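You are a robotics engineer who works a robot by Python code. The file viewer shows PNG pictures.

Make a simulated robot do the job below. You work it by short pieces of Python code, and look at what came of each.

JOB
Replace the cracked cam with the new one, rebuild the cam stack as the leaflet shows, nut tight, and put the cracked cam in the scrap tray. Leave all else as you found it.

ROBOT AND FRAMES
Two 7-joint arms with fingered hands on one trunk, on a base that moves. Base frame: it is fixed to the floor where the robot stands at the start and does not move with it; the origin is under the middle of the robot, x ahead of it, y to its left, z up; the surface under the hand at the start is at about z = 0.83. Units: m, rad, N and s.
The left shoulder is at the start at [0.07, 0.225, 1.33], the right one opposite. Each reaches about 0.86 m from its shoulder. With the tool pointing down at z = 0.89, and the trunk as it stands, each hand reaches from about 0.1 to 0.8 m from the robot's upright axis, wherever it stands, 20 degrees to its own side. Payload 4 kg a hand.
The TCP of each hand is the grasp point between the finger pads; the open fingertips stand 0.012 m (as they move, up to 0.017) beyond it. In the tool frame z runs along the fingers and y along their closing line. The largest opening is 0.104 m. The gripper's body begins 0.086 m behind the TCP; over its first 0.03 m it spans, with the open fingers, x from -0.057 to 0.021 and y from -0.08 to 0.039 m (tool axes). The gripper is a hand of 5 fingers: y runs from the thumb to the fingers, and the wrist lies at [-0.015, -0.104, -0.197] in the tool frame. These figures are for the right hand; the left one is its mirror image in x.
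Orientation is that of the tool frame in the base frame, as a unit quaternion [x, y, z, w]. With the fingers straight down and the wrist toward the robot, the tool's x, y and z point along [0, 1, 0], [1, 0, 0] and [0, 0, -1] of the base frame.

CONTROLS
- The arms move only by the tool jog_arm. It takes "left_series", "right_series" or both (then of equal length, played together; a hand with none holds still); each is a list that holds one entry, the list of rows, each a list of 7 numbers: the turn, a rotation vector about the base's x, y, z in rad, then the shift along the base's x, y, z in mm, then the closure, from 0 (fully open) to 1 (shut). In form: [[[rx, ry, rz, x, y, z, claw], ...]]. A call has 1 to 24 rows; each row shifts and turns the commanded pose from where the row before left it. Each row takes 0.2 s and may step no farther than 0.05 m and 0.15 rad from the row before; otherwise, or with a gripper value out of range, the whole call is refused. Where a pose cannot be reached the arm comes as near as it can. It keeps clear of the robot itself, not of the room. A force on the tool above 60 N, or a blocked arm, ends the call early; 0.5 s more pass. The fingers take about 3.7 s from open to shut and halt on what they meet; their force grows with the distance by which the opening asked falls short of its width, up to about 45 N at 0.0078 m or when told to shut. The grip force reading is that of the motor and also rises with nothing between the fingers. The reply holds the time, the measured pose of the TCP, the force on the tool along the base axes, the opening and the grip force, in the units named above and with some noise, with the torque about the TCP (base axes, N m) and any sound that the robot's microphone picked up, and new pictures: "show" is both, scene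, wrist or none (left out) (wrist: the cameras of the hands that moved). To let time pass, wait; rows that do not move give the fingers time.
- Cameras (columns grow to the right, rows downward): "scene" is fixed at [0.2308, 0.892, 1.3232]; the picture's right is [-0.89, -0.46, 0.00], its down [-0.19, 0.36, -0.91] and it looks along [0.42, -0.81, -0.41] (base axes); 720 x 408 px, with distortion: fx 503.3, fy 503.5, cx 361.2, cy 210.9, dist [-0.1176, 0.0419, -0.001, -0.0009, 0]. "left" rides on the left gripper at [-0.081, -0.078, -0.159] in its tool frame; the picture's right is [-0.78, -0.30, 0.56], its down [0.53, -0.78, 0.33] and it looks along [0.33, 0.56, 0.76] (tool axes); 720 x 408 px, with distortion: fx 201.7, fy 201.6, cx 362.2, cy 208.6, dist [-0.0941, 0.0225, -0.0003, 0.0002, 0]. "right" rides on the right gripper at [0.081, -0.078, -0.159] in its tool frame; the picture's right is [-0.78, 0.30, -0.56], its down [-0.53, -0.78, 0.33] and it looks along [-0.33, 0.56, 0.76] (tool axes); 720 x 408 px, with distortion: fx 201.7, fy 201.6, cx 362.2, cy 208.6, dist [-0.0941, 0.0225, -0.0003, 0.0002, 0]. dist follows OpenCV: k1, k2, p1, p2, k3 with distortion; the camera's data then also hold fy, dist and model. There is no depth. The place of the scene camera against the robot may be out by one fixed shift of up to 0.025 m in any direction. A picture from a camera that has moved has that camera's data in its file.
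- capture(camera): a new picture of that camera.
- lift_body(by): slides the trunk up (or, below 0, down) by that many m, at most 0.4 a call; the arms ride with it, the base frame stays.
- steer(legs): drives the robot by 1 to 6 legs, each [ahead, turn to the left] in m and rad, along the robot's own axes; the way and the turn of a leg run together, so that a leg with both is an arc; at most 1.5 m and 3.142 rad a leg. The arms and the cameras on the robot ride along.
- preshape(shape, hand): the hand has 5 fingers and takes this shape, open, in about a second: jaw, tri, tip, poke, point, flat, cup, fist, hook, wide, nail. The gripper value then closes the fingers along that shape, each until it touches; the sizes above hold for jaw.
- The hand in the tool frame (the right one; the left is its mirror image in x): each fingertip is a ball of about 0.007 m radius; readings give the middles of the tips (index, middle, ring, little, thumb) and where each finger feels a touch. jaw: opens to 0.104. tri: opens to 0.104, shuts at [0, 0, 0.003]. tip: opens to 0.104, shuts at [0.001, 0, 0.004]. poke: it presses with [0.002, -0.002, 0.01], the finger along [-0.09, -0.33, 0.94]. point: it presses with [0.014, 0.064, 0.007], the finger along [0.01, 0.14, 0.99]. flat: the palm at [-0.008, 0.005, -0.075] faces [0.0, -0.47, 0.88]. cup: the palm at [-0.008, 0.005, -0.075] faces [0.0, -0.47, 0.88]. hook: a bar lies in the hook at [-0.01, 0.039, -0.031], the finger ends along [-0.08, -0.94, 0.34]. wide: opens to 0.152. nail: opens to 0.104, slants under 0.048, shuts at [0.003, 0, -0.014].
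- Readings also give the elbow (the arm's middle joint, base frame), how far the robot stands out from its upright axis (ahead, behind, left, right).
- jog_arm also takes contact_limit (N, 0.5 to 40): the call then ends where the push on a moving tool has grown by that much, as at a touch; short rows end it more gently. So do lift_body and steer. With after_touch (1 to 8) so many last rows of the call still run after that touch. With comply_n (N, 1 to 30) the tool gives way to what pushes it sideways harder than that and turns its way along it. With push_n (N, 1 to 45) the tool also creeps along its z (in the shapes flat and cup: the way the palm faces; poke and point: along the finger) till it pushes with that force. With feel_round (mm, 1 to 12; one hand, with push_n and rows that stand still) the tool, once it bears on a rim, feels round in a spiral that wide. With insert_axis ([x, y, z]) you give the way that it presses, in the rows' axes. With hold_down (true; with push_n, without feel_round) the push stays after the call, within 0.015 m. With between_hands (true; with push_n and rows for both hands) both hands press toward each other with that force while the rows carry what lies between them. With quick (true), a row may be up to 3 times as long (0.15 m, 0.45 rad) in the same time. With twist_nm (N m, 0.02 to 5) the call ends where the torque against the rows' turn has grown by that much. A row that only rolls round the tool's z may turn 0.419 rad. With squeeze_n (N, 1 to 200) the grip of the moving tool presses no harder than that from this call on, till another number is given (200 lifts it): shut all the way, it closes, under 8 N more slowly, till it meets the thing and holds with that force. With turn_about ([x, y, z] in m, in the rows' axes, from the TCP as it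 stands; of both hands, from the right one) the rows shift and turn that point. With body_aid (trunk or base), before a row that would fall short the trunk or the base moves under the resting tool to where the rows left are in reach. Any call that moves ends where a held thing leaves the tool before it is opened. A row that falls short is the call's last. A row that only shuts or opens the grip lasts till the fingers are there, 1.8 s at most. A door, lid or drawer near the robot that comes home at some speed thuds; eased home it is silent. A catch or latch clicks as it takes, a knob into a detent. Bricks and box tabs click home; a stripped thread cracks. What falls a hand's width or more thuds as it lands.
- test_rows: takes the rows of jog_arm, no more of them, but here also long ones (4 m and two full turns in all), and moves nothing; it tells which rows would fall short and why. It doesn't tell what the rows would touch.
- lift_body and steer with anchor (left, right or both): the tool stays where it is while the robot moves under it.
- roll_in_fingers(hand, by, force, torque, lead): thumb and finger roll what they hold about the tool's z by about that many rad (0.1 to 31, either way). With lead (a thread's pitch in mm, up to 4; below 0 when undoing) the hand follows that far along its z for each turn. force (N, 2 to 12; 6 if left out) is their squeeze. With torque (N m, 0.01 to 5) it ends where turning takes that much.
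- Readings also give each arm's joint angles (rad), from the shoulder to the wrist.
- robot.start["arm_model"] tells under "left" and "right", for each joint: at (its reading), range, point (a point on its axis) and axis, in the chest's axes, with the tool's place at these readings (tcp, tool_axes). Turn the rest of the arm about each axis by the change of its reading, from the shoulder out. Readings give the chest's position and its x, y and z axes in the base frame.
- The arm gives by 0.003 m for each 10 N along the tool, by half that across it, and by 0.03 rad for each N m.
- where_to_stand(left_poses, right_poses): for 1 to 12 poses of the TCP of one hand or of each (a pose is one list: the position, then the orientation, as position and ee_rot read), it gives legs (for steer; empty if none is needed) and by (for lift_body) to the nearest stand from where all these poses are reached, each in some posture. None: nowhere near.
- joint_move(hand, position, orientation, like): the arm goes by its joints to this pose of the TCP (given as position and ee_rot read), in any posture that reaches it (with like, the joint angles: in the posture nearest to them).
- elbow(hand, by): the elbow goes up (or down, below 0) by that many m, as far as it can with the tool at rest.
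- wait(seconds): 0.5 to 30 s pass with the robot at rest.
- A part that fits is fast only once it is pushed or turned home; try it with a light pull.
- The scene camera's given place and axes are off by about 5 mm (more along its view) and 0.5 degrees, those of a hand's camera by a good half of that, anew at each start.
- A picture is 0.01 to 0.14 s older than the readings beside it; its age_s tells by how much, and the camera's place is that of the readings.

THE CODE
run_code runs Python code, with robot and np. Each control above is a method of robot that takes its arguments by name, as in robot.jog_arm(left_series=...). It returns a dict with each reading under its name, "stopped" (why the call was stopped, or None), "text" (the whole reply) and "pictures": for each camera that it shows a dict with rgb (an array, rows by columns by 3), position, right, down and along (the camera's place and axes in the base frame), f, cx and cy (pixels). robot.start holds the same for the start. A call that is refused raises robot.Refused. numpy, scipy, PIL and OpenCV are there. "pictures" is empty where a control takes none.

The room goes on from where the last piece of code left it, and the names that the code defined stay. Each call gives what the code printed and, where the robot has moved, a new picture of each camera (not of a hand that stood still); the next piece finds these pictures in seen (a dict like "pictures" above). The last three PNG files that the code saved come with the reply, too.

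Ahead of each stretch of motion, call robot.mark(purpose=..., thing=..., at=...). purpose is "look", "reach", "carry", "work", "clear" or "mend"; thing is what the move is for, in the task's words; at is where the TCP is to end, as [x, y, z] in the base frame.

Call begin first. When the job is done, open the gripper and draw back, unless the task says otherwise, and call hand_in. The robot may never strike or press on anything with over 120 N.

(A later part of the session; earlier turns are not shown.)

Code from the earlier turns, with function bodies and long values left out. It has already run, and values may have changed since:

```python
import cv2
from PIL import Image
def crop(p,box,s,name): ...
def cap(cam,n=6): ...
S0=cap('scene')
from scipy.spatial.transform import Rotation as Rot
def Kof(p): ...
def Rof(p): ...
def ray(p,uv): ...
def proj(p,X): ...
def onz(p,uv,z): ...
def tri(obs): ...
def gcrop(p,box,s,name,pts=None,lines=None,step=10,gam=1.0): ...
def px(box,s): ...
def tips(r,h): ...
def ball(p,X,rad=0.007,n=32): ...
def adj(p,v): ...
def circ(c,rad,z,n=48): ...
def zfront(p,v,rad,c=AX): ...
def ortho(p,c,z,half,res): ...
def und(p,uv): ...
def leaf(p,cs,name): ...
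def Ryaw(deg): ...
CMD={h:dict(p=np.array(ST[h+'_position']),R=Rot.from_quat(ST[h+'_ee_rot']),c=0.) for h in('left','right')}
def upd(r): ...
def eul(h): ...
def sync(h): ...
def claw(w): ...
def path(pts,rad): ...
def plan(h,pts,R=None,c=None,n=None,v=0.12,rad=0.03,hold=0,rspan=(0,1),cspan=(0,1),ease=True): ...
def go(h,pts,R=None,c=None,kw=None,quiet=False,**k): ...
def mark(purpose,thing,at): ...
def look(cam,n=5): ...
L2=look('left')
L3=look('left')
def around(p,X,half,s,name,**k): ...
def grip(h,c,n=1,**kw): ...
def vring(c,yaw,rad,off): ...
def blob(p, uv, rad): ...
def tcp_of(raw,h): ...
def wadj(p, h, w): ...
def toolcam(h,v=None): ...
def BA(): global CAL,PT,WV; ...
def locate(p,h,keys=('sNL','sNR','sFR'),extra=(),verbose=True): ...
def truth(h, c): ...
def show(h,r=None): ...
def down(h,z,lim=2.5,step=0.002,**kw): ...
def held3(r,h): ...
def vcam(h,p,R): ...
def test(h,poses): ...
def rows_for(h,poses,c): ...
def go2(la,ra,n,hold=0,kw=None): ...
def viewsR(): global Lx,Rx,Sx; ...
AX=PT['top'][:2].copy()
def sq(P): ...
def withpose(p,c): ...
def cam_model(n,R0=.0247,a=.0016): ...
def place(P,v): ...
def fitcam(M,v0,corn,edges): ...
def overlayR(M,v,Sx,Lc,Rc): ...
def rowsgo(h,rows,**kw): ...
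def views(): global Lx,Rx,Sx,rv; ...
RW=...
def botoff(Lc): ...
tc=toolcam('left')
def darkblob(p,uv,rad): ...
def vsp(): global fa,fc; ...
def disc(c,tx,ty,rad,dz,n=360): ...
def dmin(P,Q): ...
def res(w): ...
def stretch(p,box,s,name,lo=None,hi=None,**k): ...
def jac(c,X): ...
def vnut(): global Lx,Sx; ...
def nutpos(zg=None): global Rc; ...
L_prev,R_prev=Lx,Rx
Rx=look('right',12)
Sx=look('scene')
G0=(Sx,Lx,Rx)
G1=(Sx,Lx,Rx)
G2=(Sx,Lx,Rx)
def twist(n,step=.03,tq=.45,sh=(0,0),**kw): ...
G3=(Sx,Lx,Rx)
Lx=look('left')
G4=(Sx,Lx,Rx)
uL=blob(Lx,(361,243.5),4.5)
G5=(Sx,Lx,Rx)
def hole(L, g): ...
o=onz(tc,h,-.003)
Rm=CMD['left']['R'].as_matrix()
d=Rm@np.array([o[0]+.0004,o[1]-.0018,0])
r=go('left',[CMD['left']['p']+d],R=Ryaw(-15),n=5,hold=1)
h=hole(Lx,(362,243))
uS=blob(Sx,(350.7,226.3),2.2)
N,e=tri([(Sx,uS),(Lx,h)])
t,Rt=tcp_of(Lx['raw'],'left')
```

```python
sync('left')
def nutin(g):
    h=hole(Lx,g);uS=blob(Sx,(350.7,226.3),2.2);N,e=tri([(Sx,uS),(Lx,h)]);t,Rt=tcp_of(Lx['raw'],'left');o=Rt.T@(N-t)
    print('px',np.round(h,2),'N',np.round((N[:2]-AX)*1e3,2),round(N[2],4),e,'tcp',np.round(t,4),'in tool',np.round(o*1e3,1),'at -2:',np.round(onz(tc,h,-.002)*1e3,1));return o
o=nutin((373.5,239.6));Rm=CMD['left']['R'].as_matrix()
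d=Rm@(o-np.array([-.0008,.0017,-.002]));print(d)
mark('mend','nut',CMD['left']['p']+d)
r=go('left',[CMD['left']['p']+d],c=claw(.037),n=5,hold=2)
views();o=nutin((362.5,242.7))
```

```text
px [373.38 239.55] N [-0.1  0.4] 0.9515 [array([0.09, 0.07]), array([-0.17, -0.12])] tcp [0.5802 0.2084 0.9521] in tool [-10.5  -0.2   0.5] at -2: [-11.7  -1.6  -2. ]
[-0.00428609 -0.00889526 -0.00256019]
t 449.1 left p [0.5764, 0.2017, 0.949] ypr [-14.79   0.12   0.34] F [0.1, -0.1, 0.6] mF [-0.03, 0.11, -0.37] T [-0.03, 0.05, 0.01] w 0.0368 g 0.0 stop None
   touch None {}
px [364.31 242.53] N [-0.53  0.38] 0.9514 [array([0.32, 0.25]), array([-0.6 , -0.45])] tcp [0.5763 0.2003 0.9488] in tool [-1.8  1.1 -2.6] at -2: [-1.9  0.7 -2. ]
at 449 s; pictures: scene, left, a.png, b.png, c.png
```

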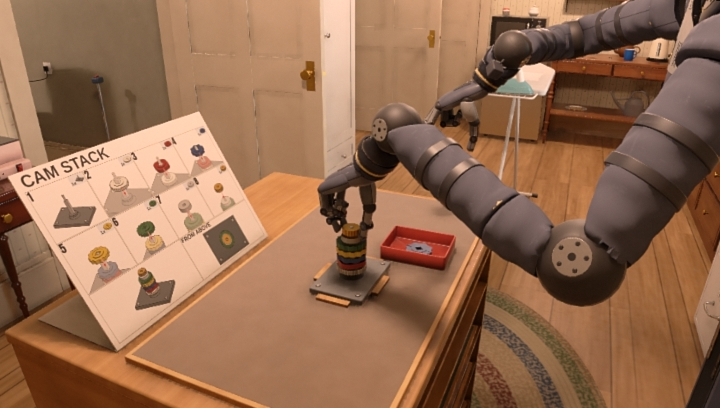

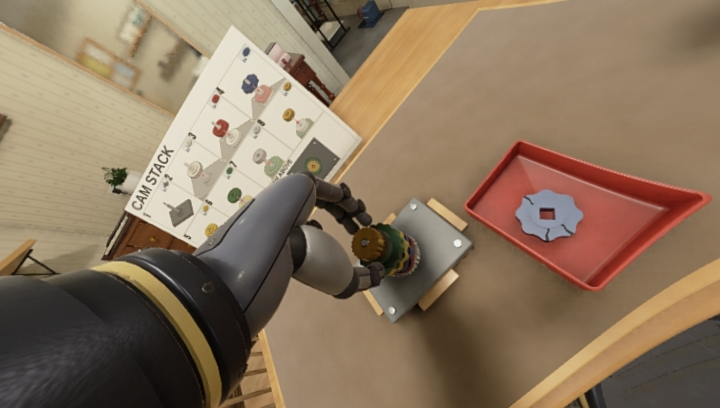

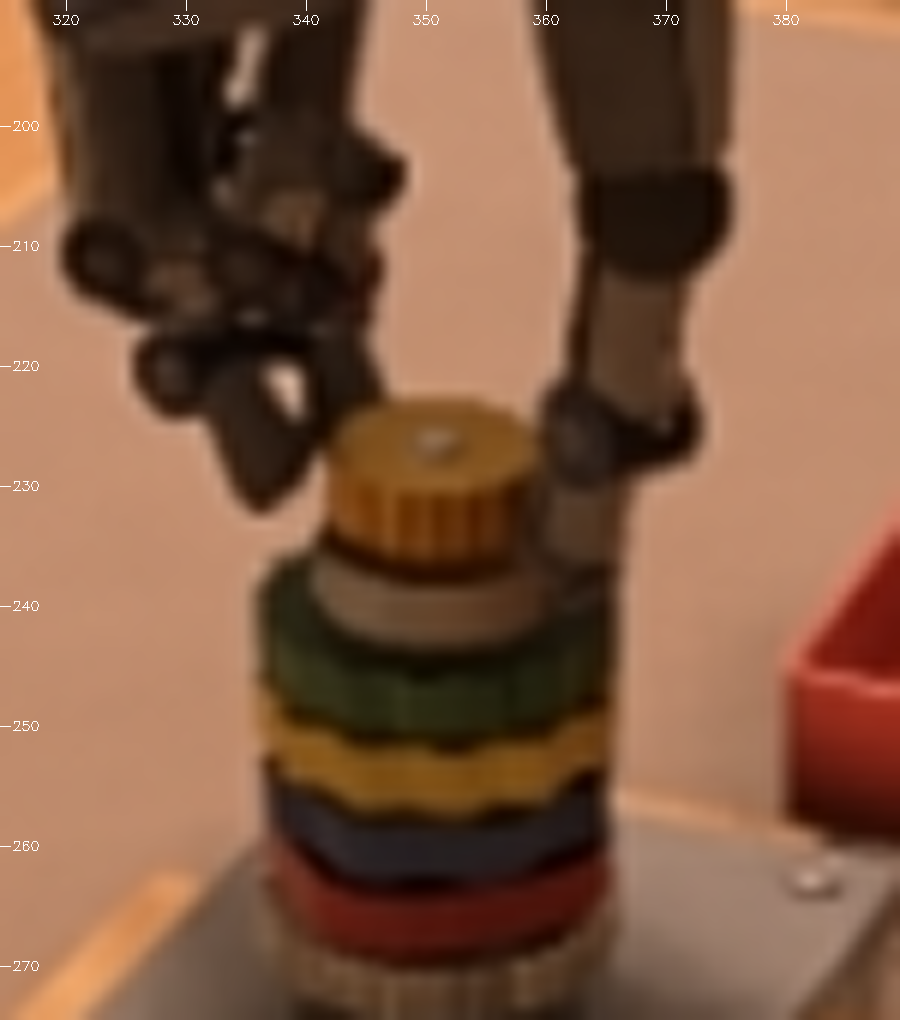

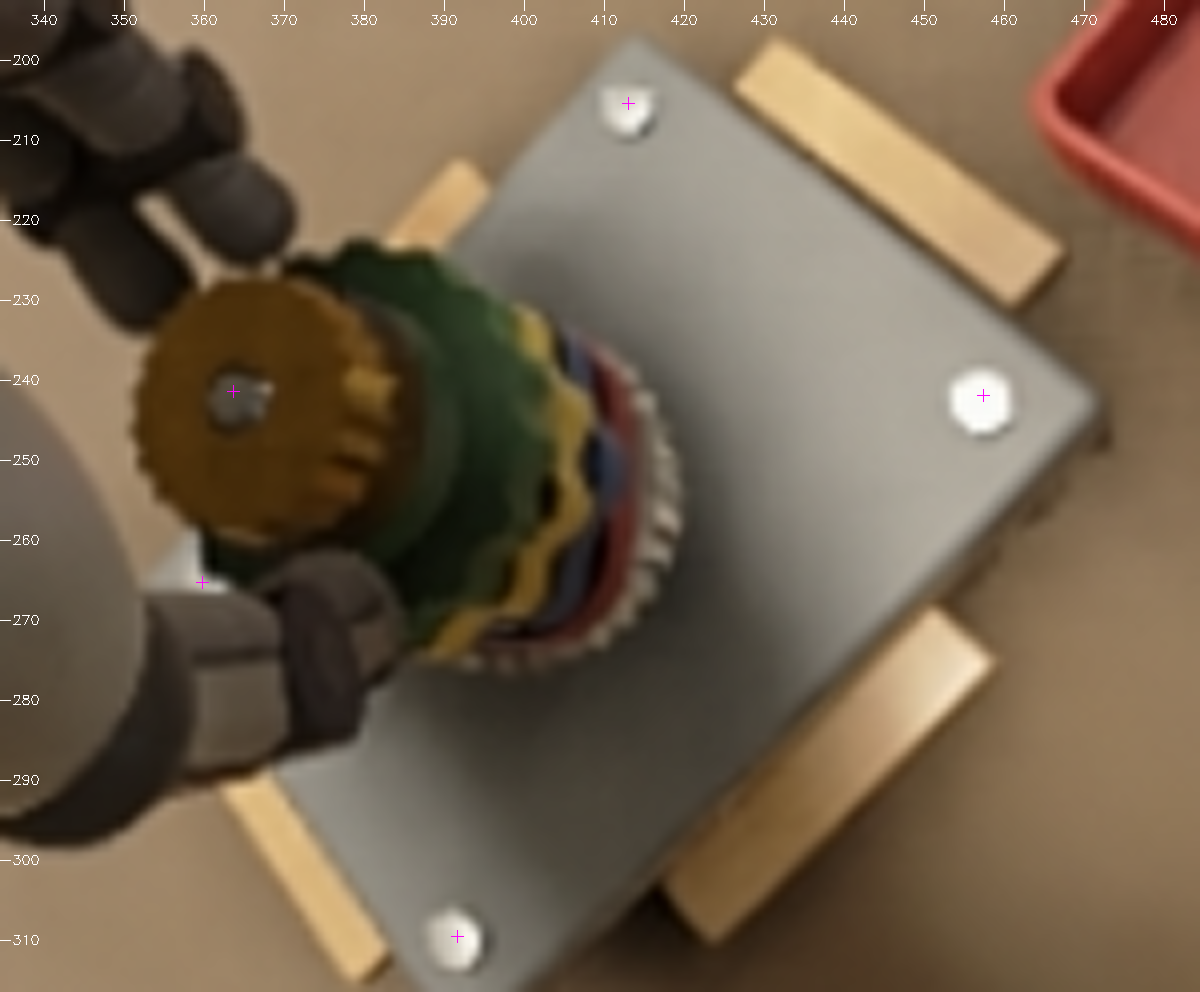

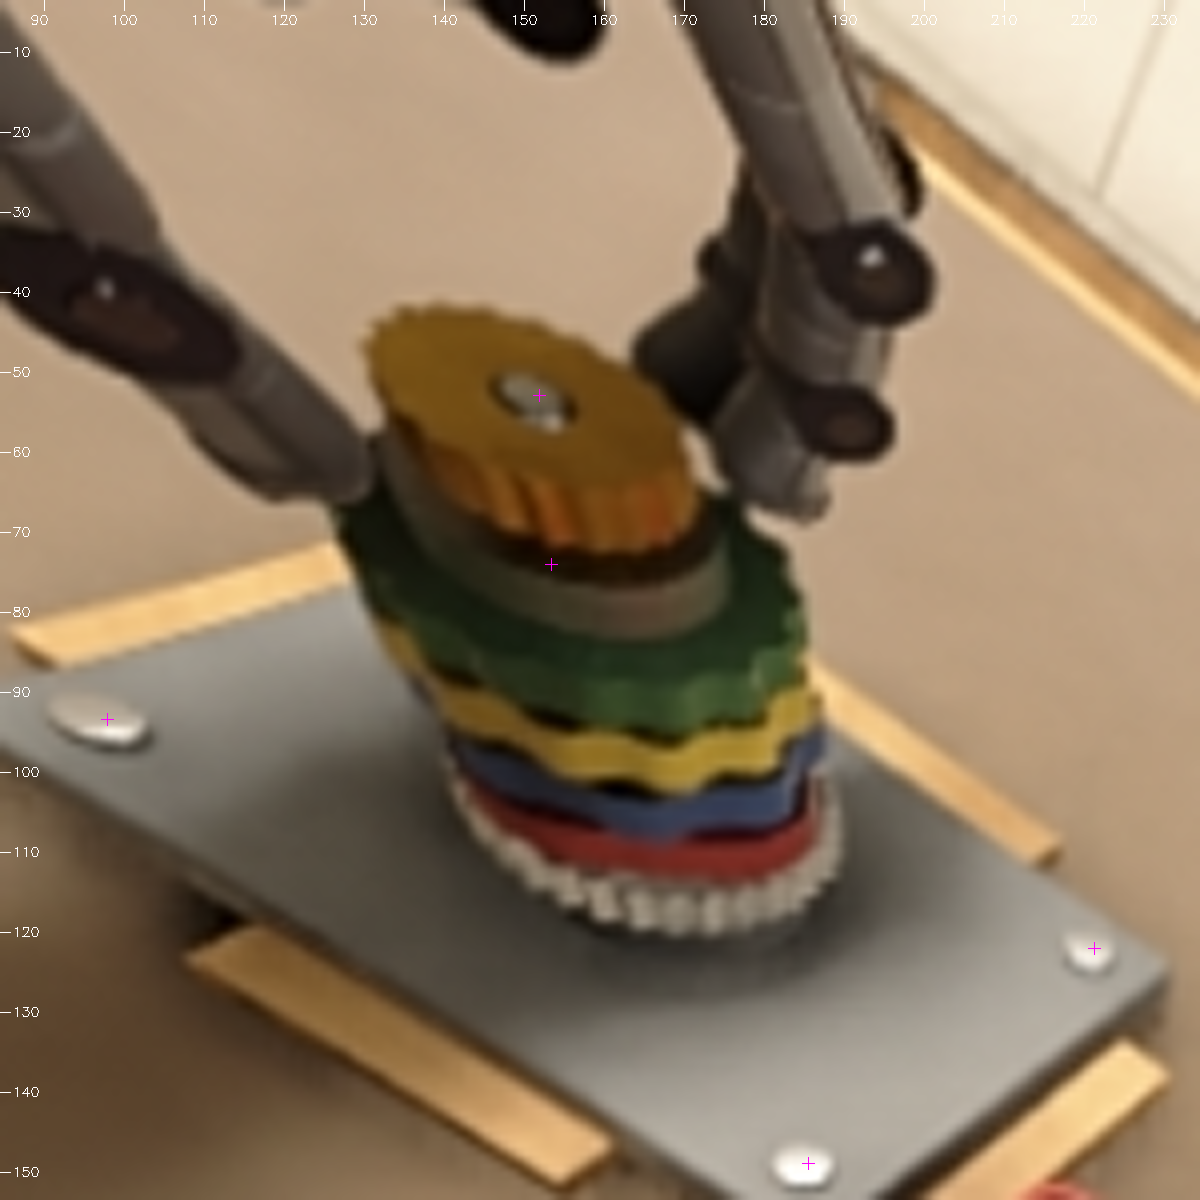

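```python
Rm=CMD['left']['R'].as_matrix();d=-Rm[:,0]*.7-Rm[:,1]*.4
mark('work','nut',CMD['left']['p']+d/1e3)
r=upd(robot.jog_arm(left_series=[[[0,0,0,d[0],d[1],0,claw(.034)]]+[[0,0,0,0,0,0,1.0]]*3],squeeze_n=26));CMD['left']['p']=CMD['left']['p']+d/1e3;CMD['left']['c']=1.0
show('left',r);print(r['left_fingertips'])
HS=[look('right')]
def turn(n,step):
    rows=[];o=np.array([-.0005,.0016,0])
    for i in range(n):
        R0=CMD['left']['R'];R1=Rot.from_rotvec([0,0,-step])*R0;dd=R0.apply(o)-R1.apply(o)
        rows.append([0,0,-step,float(dd[0]*1e3),float(dd[1]*1e3),0,1.0]);CMD['left']['R']=R1;CMD['left']['p']=CMD['left']['p']+[dd[0],dd[1],0]
    r=upd(robot.jog_arm(left_series=[rows]));show('left',r);return r
if held3(r,'left') and np.hypot(*r['left_mean force'][:2])<5:
    for k in range(4):
        r=turn(4,.035);HS.append(look('right'))
        if r['stopped'] or r['left_ft_torque'][2]>=.46 or np.hypot(*r['left_force'][:2])>6: break
views();o=nutin((362.5,242.7))
Image.fromarray(np.hstack([gcrop(q,(126,38,176,84),7,None,gam=.7,step=8) for q in HS])).save('c.png')
```

```text
t 451.2 left p [0.5752, 0.2007, 0.9484] ypr [-14.79   0.12   0.34] F [0.6, 0.8, 1.1] mF [0.93, -0.17, 0.1] T [-0.01, -0.03, -0.04] w 0.0226 g 20.0 stop None
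   touch [[-0.0083, 0.0143, 0.005], [0.0071, 0.014, 0.0032], None, None, [-0.0011, -0.0143, 0.0022]] {}
[[-0.009, 0.02, 0.0039], [0.0091, 0.0177, 0.0033], [0.0252, -0.0075, -0.0648], [0.0356, -0.0069, -0.0689], [-0.0003, -0.0178, 0.0014]]
t 452.5 left p [0.5758, 0.2028, 0.9476] ypr [-22.43   0.13   0.6 ] F [3.7, 1.6, 0.7] mF None T [0.0, -0.03, 0.09] w 0.0226 g 25.8 stop None
   touch [[-0.0077, 0.015, 0.0046], [0.0071, 0.013, 0.0032], None, None, [-0.0037, -0.0132, 0.0025]] {}
t 453.7 left p [0.5764, 0.2028, 0.9467] ypr [-30.    -0.11   0.73] F [3.6, 4.8, 0.5] mF None T [-0.02, -0.07, 0.23] w 0.023 g 25.7 stop None
   touch [[-0.0068, 0.0155, 0.0043], [0.0073, 0.013, 0.0021], None, None, [-0.0024, -0.0122, 0.0023]] {}
t 454.8 left p [0.5785, 0.2041, 0.9477] ypr [-37.79  -0.26   0.51] F [4.3, 4.5, 0.3] mF None T [-0.02, -0.06, 0.35] w 0.0222 g 26.0 stop None
   touch [[-0.009, 0.0167, 0.0035], [0.0065, 0.0117, 0.0028], None, None, [-0.0012, -0.0119, 0.0012]] {}
px [365.25 239.76] N [-0.89  0.7 ] 0.9521 [array([-0.43, -0.37]), array([0.99, 0.35])] tcp [0.5788 0.2035 0.949 ] in tool [-5.2  1.2 -3.2] at -2: [-3.8  2.6 -2. ]
at 455 s; pictures: scene, left, a.png, b.png, c.png
```

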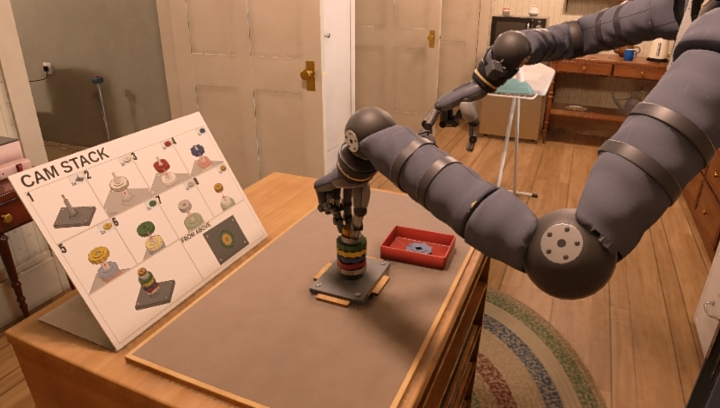

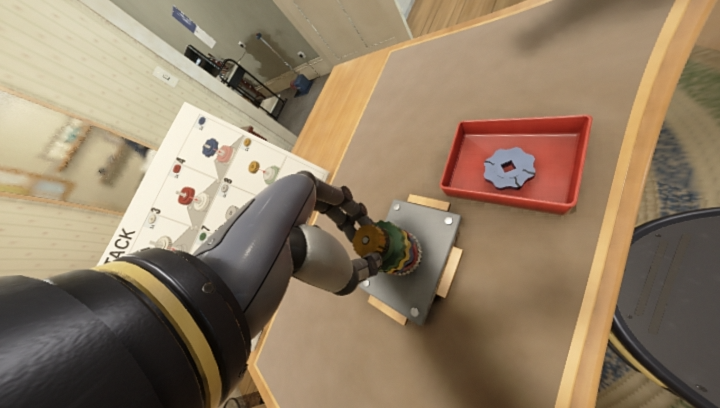

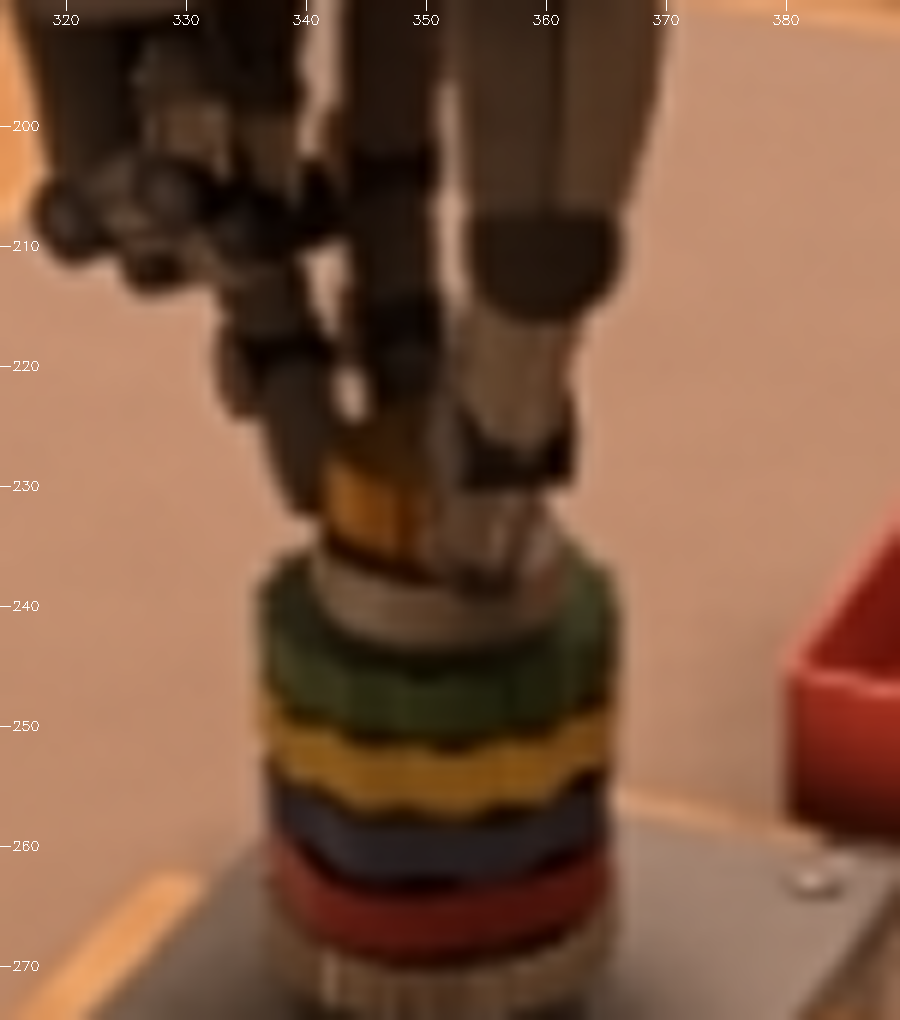

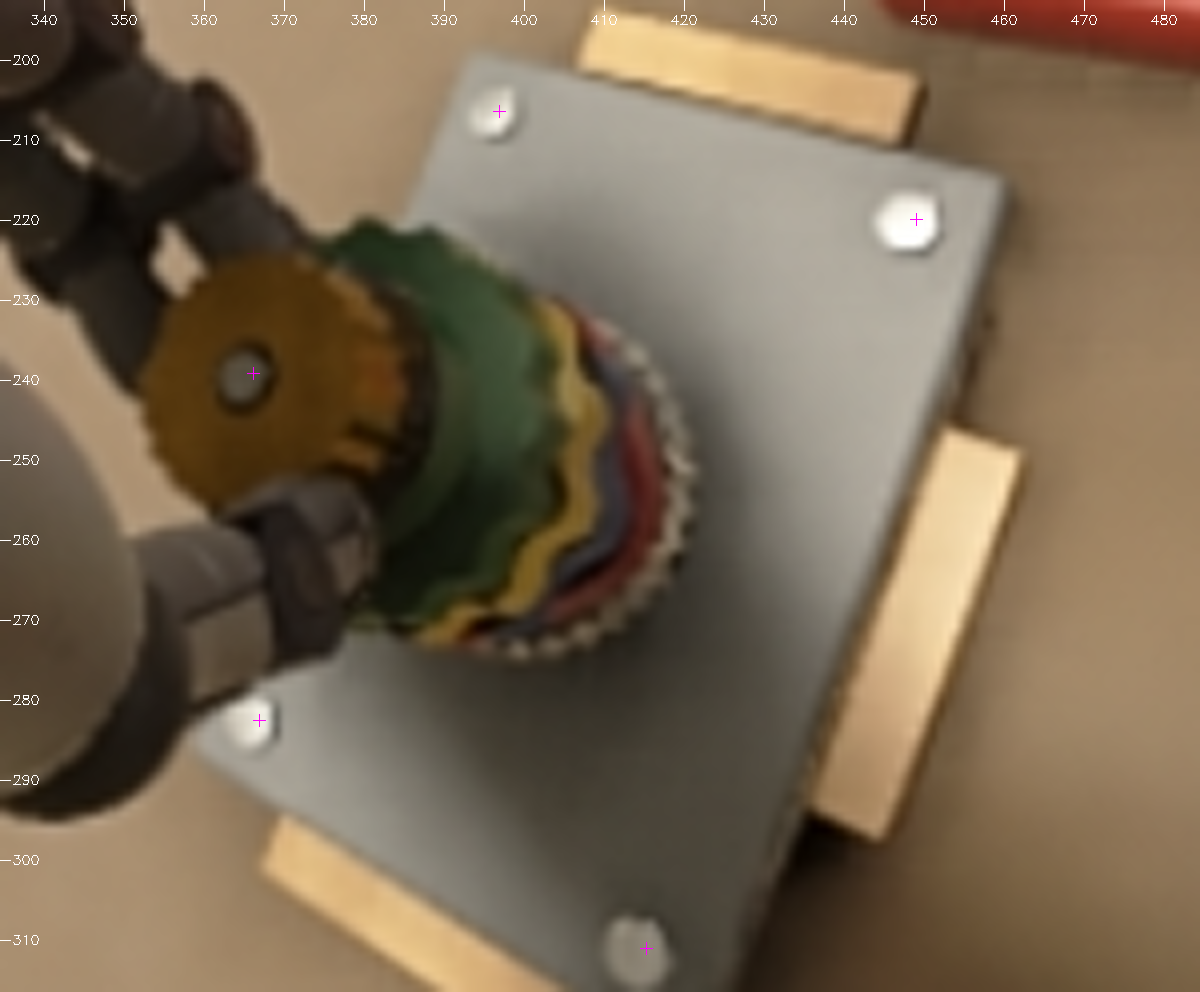

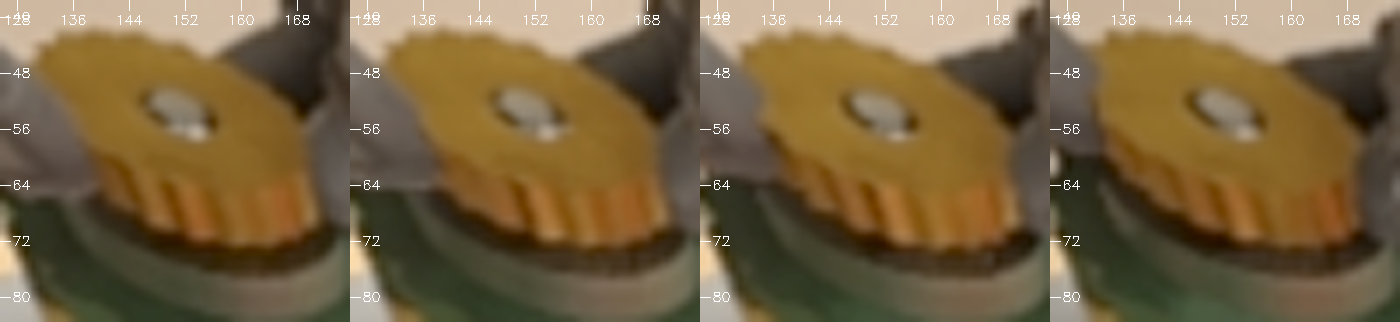

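```python
from scipy.ndimage import map_coordinates
def holeR(p,g=(150.3,53)):
    a=p['rgb'].astype(float);sat=a[...,0]-a[...,2];u,v=g;yy,xx=np.mgrid[:408,:720]
    for _ in range(4):
        dx,dy=xx-u,yy-v;e1=(dx*.89+dy*.45)/8.5;e2=(-dx*.45+dy*.89)/4.6;d=np.hypot(e1,e2);w=np.clip(np.median(sat[(d>1)&(d<1.4)])*.8-sat,0,None)*(d<1)
        u,v=(w*xx).sum()/w.sum(),(w*yy).sum()/w.sum()
    return np.array([u,v])
def unwrap(p):
    c=withpose(p,RW);X=onz(c,holeR(p),.9512);th=np.radians(np.arange(0,360,.5));rows=[]
    for rr in np.linspace(.0175,.0125,20):
        uv=proj(c,np.c_[X[0]+rr*np.cos(th),X[1]+rr*np.sin(th),np.full(len(th),.951)]);rows.append(uv)
    for z in np.linspace(.950,.940,20):
        uv=proj(c,np.c_[X[0]+.0148*np.cos(th),X[1]+.0148*np.sin(th),np.full(len(th),z)]);rows.append(uv)
    U=np.array(rows);return np.stack([map_coordinates(p['rgb'][...,k].astype(float),[U[...,1],U[...,0]],order=3) for k in range(3)],-1)
seq=[R_prev,G0[2],G1[2],G2[2],G3[2],G5[2]]+HS
UW=[unwrap(p) for p in seq]
im=np.vstack([np.vstack([u,np.full((2,720,3),255)]) for u in UW]);im=(255*(np.clip(im,0,255)/255)**.7).astype(np.uint8)
Image.fromarray(cv2.resize(im,None,fx=2,fy=2)).save('a.png')
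th=np.arange(0,360,.5)
for u in UW:
    s=u[4:16,:,2].mean(0);m=(th>35)&(th<115);y=s[m]-np.polyval(np.polyfit(th[m],s[m],4),th[m]);w=np.hanning(m.sum())
    am=[abs((y*w*np.exp(-1j*n*np.radians(th[m]))).sum()) for n in range(16,36)]
    z=(y*w*np.exp(-1j*24*np.radians(th[m]))).sum()
    print(16+int(np.argmax(am)),round(abs(z)),round(-np.degrees(np.angle(z))/24,1))
```

```text
21 140 -2.5
16 166 -7.1
24 195 -0.6
21 218 2.1
20 205 -0.8
21 186 -3.6
21 166 -3.5
20 170 -2.9
20 239 -4.5
21 180 -3.6
at 455 s; pictures: a.png
```

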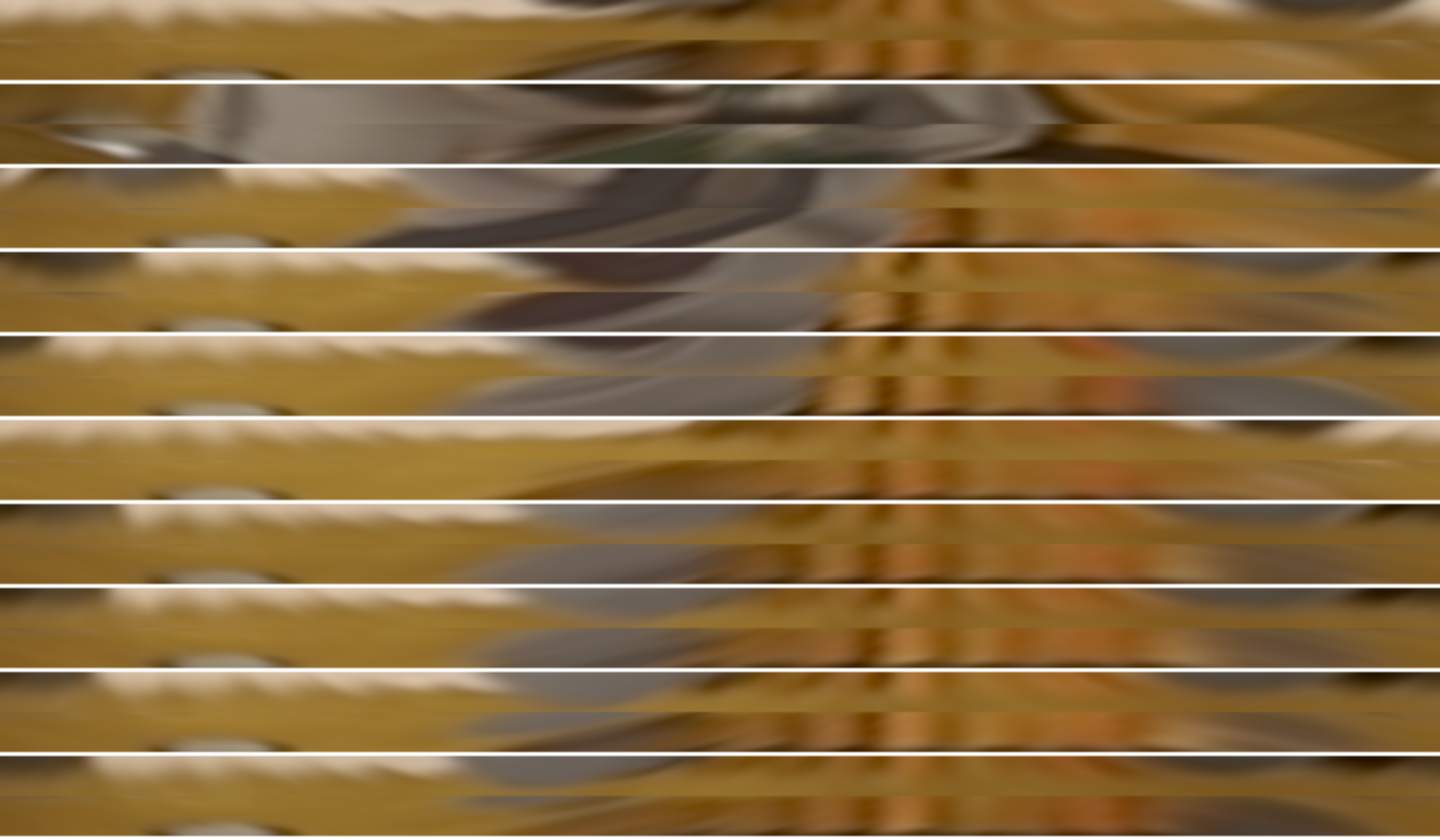

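```python
def walk(n,v,d=0):
    if isinstance(v,dict) and 'rgb' in v: print(n,v.get('clock'),np.round(v['position'],3),v['f']);return
    if d<2 and isinstance(v,dict):
        for k,w in list(v.items())[:30]: walk(f'{n}[{k!r}]',w,d+1)
    elif d<2 and isinstance(v,(list,tuple)):
        for k,w in enumerate(v[:12]): walk(f'{n}[{k}]',w,d+1)
for n,v in list(globals().items()):
    if not n.startswith('__') and n not in('seq','HS','G0','G1','G2','G3','G4','G5'): walk(n,v)
import os;print(os.listdir('.'))
```

```text
seen['scene'] None [0.231 0.892 1.323] 503.3
seen['right'] None [ 0.417 -0.03   1.187] 201.7
seen['left'] None [0.466 0.186 1.107] 201.7
S0 None [0.231 0.892 1.323] 503.3
R0 None [ 0.399 -0.03   1.236] 201.7
L0 None [0.313 0.2   1.228] 201.7
C['S'] None [0.231 0.892 1.323] 503.3
C['L'] None [0.313 0.2   1.228] 201.7
C['R'] None [ 0.399 -0.03   1.236] 201.7
S None [0.207 0.893 1.334] 503.3
Rr None [ 0.399 -0.029  1.236] 201.7
st['pictures']['scene'] None [0.231 0.892 1.323] 503.3
st['pictures']['right'] None [ 0.399 -0.03   1.236] 201.7
st['pictures']['left'] None [0.313 0.2   1.228] 201.7
ST['pictures']['scene'] None [0.231 0.892 1.323] 503.3
ST['pictures']['right'] None [ 0.399 -0.03   1.236] 201.7
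ST['pictures']['left'] None [0.313 0.2   1.228] 201.7
L1 None [0.505 0.113 1.136] 201.7
S1 None [0.208 0.886 1.332] 503.3
R1 None [ 0.399 -0.029  1.236] 201.7
ST1['pictures']['scene'] None [0.231 0.892 1.323] 503.3
ST1['pictures']['right'] None [ 0.399 -0.03   1.236] 201.7
ST1['pictures']['left'] None [0.313 0.2   1.228] 201.7
VIEWS['S'][1] None [0.231 0.892 1.323] 503.3
VIEWS['L'][1] None [0.313 0.2   1.228] 201.7
VIEWS['R'][1] None [ 0.399 -0.03   1.236] 201.7
VIEWS['L1'][1] None [0.505 0.112 1.136] 201.7
VIEWS['L2'][1] None [0.504 0.113 1.109] 201.7
VIEWS['L4'][1] None [0.649 0.114 1.117] 201.7
VIEWS['L3'][1] None [0.506 0.113 1.112] 201.7
VIEWS['L5'][1] None [0.45  0.33  1.035] 201.7
VIEWS['L6'][1] None [0.503 0.109 1.099] 201.7
VIEWS['R1'][1] None [0.466 0.171 1.123] 201.7
VIEWS['R2'][1] None [0.468 0.174 1.06 ] 201.7
TIPOBS[0][1] None [0.505 0.112 1.136] 201.7
TIPOBS[1][1] None [0.231 0.892 1.323] 503.3
TIPOBS[2][1] None [ 0.399 -0.03   1.236] 201.7
TIPOBS[3][1] None [0.313 0.2   1.228] 201.7
TIPOBS[4][1] None [0.313 0.2   1.228] 201.7
TIPOBS[5][1] None [0.313 0.2   1.228] 201.7
TIPOBS[6][1] None [ 0.399 -0.03   1.236] 201.7
TIPOBS[7][1] None [ 0.399 -0.03   1.236] 201.7
TIPOBS[8][1] None [ 0.399 -0.03   1.236] 201.7
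S2 None [0.207 0.893 1.334] 503.3
L2 None [0.504 0.114 1.109] 201.7
ST2['pictures']['scene'] None [0.231 0.892 1.323] 503.3
ST2['pictures']['right'] None [ 0.399 -0.03   1.236] 201.7
ST2['pictures']['left'] None [0.313 0.2   1.228] 201.7
R2 None [ 0.4   -0.031  1.236] 201.7
S3 None [0.207 0.893 1.334] 503.3
L3 None [0.505 0.114 1.111] 201.7
R3 None [ 0.4   -0.031  1.236] 201.7
Sx None [0.207 0.888 1.334] 503.3
Lx None [0.466 0.186 1.107] 201.7
Rx None [ 0.417 -0.035  1.187] 201.7
L4 None [0.648 0.114 1.116] 201.7
ST4['pictures']['scene'] None [0.231 0.892 1.323] 503.3
ST4['pictures']['right'] None [ 0.399 -0.03   1.236] 201.7
ST4['pictures']['left'] None [0.313 0.2   1.228] 201.7
q[0] None [0.207 0.888 1.334] 503.3
q[1] None [0.469 0.139 1.108] 201.7
q[2] None [ 0.414 -0.036  1.188] 201.7
L5 None [0.449 0.331 1.034] 201.7
SET['nut']['L'] None [0.447 0.33  1.015] 201.7
SET['nut']['S'] None [0.207 0.893 1.334] 503.3
SET['green']['L'] None [0.532 0.333 1.013] 201.7
SET['green']['S'] None [0.207 0.888 1.335] 503.3
SET['green']['L2'] None [0.532 0.333 1.013] 201.7
GR['spacer']['L'] None [0.503 0.11  1.098] 201.7
GR['spacer']['S'] None [0.207 0.893 1.334] 503.3
GR['spacer']['R'] None [ 0.4   -0.032  1.236] 201.7
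GR['green']['L'] None [0.504 0.113 1.083] 201.7
GR['green']['S'] None [0.207 0.888 1.335] 503.3
GR['green']['R'] None [ 0.398 -0.033  1.236] 201.7
GR['yellow']['L'] None [0.504 0.113 1.071] 201.7
GR['old']['R'] None [0.472 0.172 1.062] 201.7
GR['old']['S'] None [0.207 0.888 1.334] 503.3
GR['old']['L'] None [0.507 0.328 1.147] 201.7
L7 None [0.504 0.111 1.13 ] 201.7
R7 None [ 0.4   -0.032  1.236] 201.7
S7 None [0.207 0.893 1.334] 503.3
S8 None [0.207 0.893 1.334] 503.3
L8 None [0.621 0.175 1.038] 201.7
R8 None [ 0.4   -0.032  1.236] 201.7
L9 None [0.612 0.207 1.039] 201.7
S9 None [0.207 0.893 1.334] 503.3
R9 None [ 0.4   -0.032  1.236] 201.7
Lc None [0.501 0.112 1.128] 201.7
UP['green']['L'] None [0.503 0.112 1.129] 201.7
UP['green']['S'] None [0.207 0.888 1.335] 503.3
UP['green']['R'] None [ 0.397 -0.033  1.236] 201.7
UP['yellow']['L'] None [0.503 0.113 1.129] 201.7
UP['yellow']['S'] None [0.207 0.888 1.335] 503.3
UP['yellow']['R'] None [ 0.398 -0.033  1.236] 201.7
UP['old']['R'] None [0.472 0.17  1.128] 201.7
UP['old']['S'] None [0.207 0.888 1.334] 503.3
UP['old']['L'] None [0.507 0.328 1.147] 201.7
Rc None [ 0.415 -0.035  1.188] 201.7
MID['R'] None [0.471 0.17  1.095] 201.7
MID['S'] None [0.207 0.888 1.334] 503.3
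MID['L'] None [0.508 0.328 1.147] 201.7
RT None [0.418 0.125 1.016] 201.7
LW None [0.507 0.325 1.147] 201.7
Lo None [0.507 0.325 1.147] 201.7
Ro None [0.472 0.17  1.128] 201.7
So None [0.207 0.888 1.334] 503.3
RW None [ 0.415 -0.035  1.188] 201.7
g2 None [0.503 0.112 1.128] 201.7
g3 None [0.504 0.112 1.082] 201.7
g4 None [0.502 0.111 1.129] 201.7
tc None [-0.081 -0.079 -0.159] 201.7
lt None [-0.081 -0.079 -0.159] 201.7
obs[0][0] None [0.501 0.112 1.128] 201.7
obs[1][0] None [0.207 0.888 1.334] 503.3
obs[2][0] None [ 0.415 -0.035  1.188] 201.7
L_prev None [0.502 0.114 1.109] 201.7
R_prev None [ 0.415 -0.035  1.188] 201.7
['now.json', '.link', '.new', 'a.png', '.mark', 'c.png', '.shown', 'printed.txt', 'pics', 'b.png']
at 455 s; pictures: none, as the robot has not moved
```

```python
ims=[]
for p,g in ((L2,(363,244)),(L3,(364,244)),(L_prev,(364,243)),(G0[1],(362.2,242.7)),(G2[1],(361,243.8)),(look('left',12),(365.2,239.8))):
    h=hole(p,g);print(np.round(h,2))
    s=14;yy,xx=np.mgrid[-16*s:16*s,-16*s:16*s]/s
    im=np.stack([map_coordinates(p['rgb'][...,k].astype(float),[h[1]+yy,h[0]+xx],order=3) for k in range(3)],-1)
    ims.append((255*(np.clip(im,0,255)/255)**.6).astype(np.uint8))
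Image.fromarray(np.vstack([np.hstack(ims[:3]),np.hstack(ims[3:])])).save('b.png')
```

```text
[364.38 244.35]
[364.98 246.01]
[364.01 242.92]
[362.23 242.72]
[360.93 243.8 ]
[365.23 239.78]
at 455 s; pictures: b.png
```

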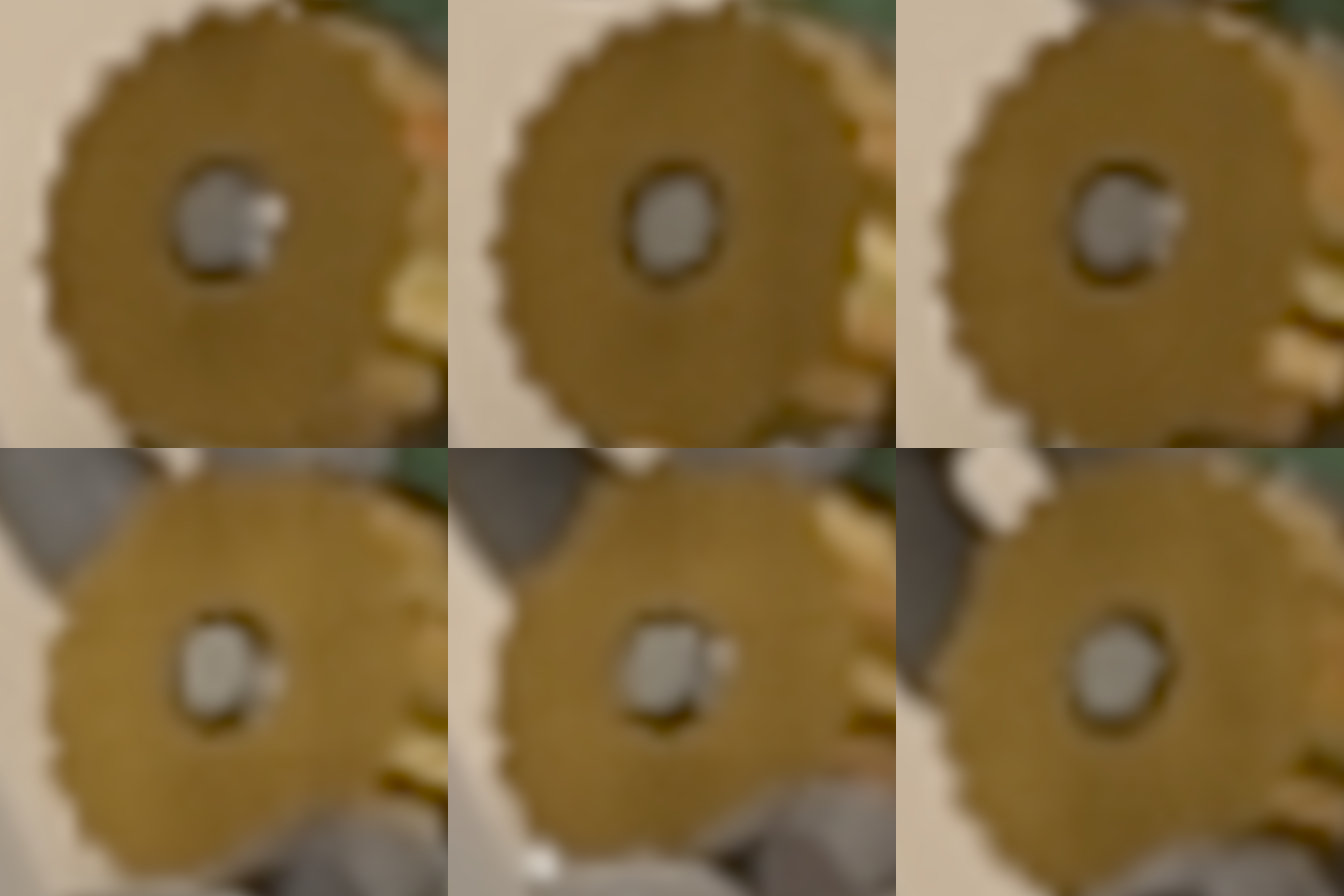

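```python
mark('clear','nut',[0.46,0.27,1.05])
r=grip('left',claw(.05),2)
if r['left_touch'] is None or all(t is None for t in r['left_touch']):
    p=CMD['left']['p']
    r=go('left',[[p[0],p[1],1.02],[0.46,0.27,1.05]],R=Ryaw(0),c=claw(.075),n=16,rad=.04,rspan=(.2,1),hold=1)
Sx=look('scene',12);Lx=look('left',12);Rx=look('right',12)
Image.fromarray(np.hstack([gcrop(q,(300,212,400,312),7,None,gam=.7) for q in (S0,Sx)])).save('a.png')
around(Lx,[*AX,.905],60,8,'b.png',gam=.8);around(Rx,[*AX,.915],60,8,'c.png',gam=.8);
```

```text
t 457.4 left p [0.5779, 0.2059, 0.9475] ypr [-37.28  -0.46   0.61] F [0.6, -0.2, 0.4] mF [0.07, 0.21, 0.17] T [-0.03, -0.03, -0.02] w 0.0493 g 0.1 stop None
   touch None {}
Traceback (most recent call last):
  File "code111", line 3, in <module>
    if r['left_touch'] is None or all(t is None for t in r['left_touch']):
       ~^^^^^^^^^^^^^^
KeyError: 'left_touch'
at 457 s; pictures: scene, left
```

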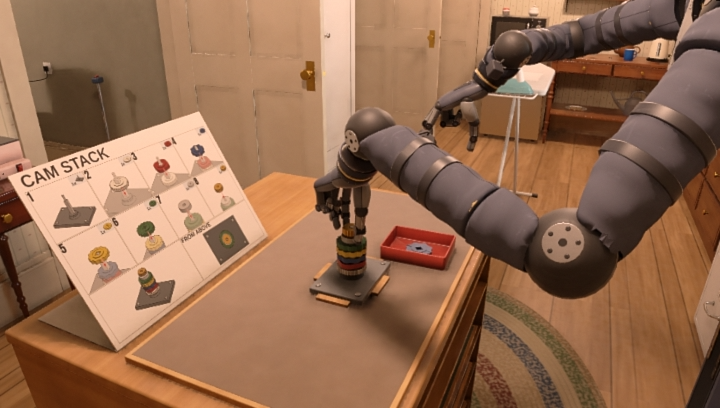

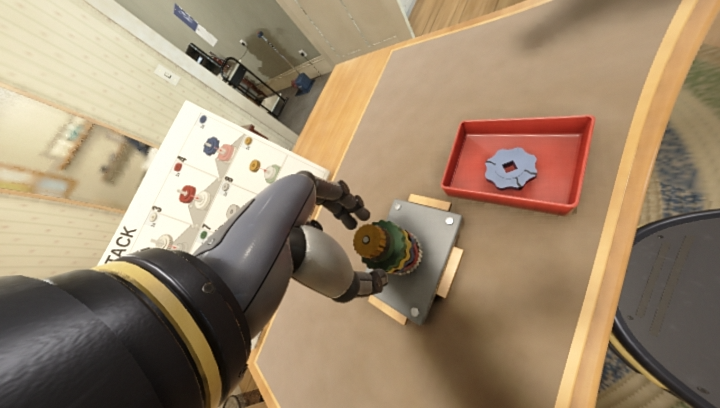

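```python
p=CMD['left']['p']
r=go('left',[[p[0],p[1],1.02],[0.46,0.27,1.05]],R=Ryaw(0),c=claw(.075),n=16,rad=.04,rspan=(.2,1),hold=1)
Sx=look('scene',12);Lx=look('left',12);Rx=look('right',12)
Image.fromarray(np.hstack([gcrop(q,(300,212,400,312),7,None,gam=.7) for q in (S0,Sx)])).save('a.png')
around(Lx,[*AX,.905],60,8,'b.png',gam=.8);around(Rx,[*AX,.915],60,8,'c.png',gam=.8);
```

```text
t 460.8 left p [0.4593, 0.2704, 1.0473] ypr [0.49 0.   0.32] F [0.4, 0.1, 0.6] mF None T [-0.02, 0.02, -0.01] w 0.0764 g 0.0 stop None
   touch None {}
at 461 s; pictures: scene, left, a.png, b.png, c.png
```

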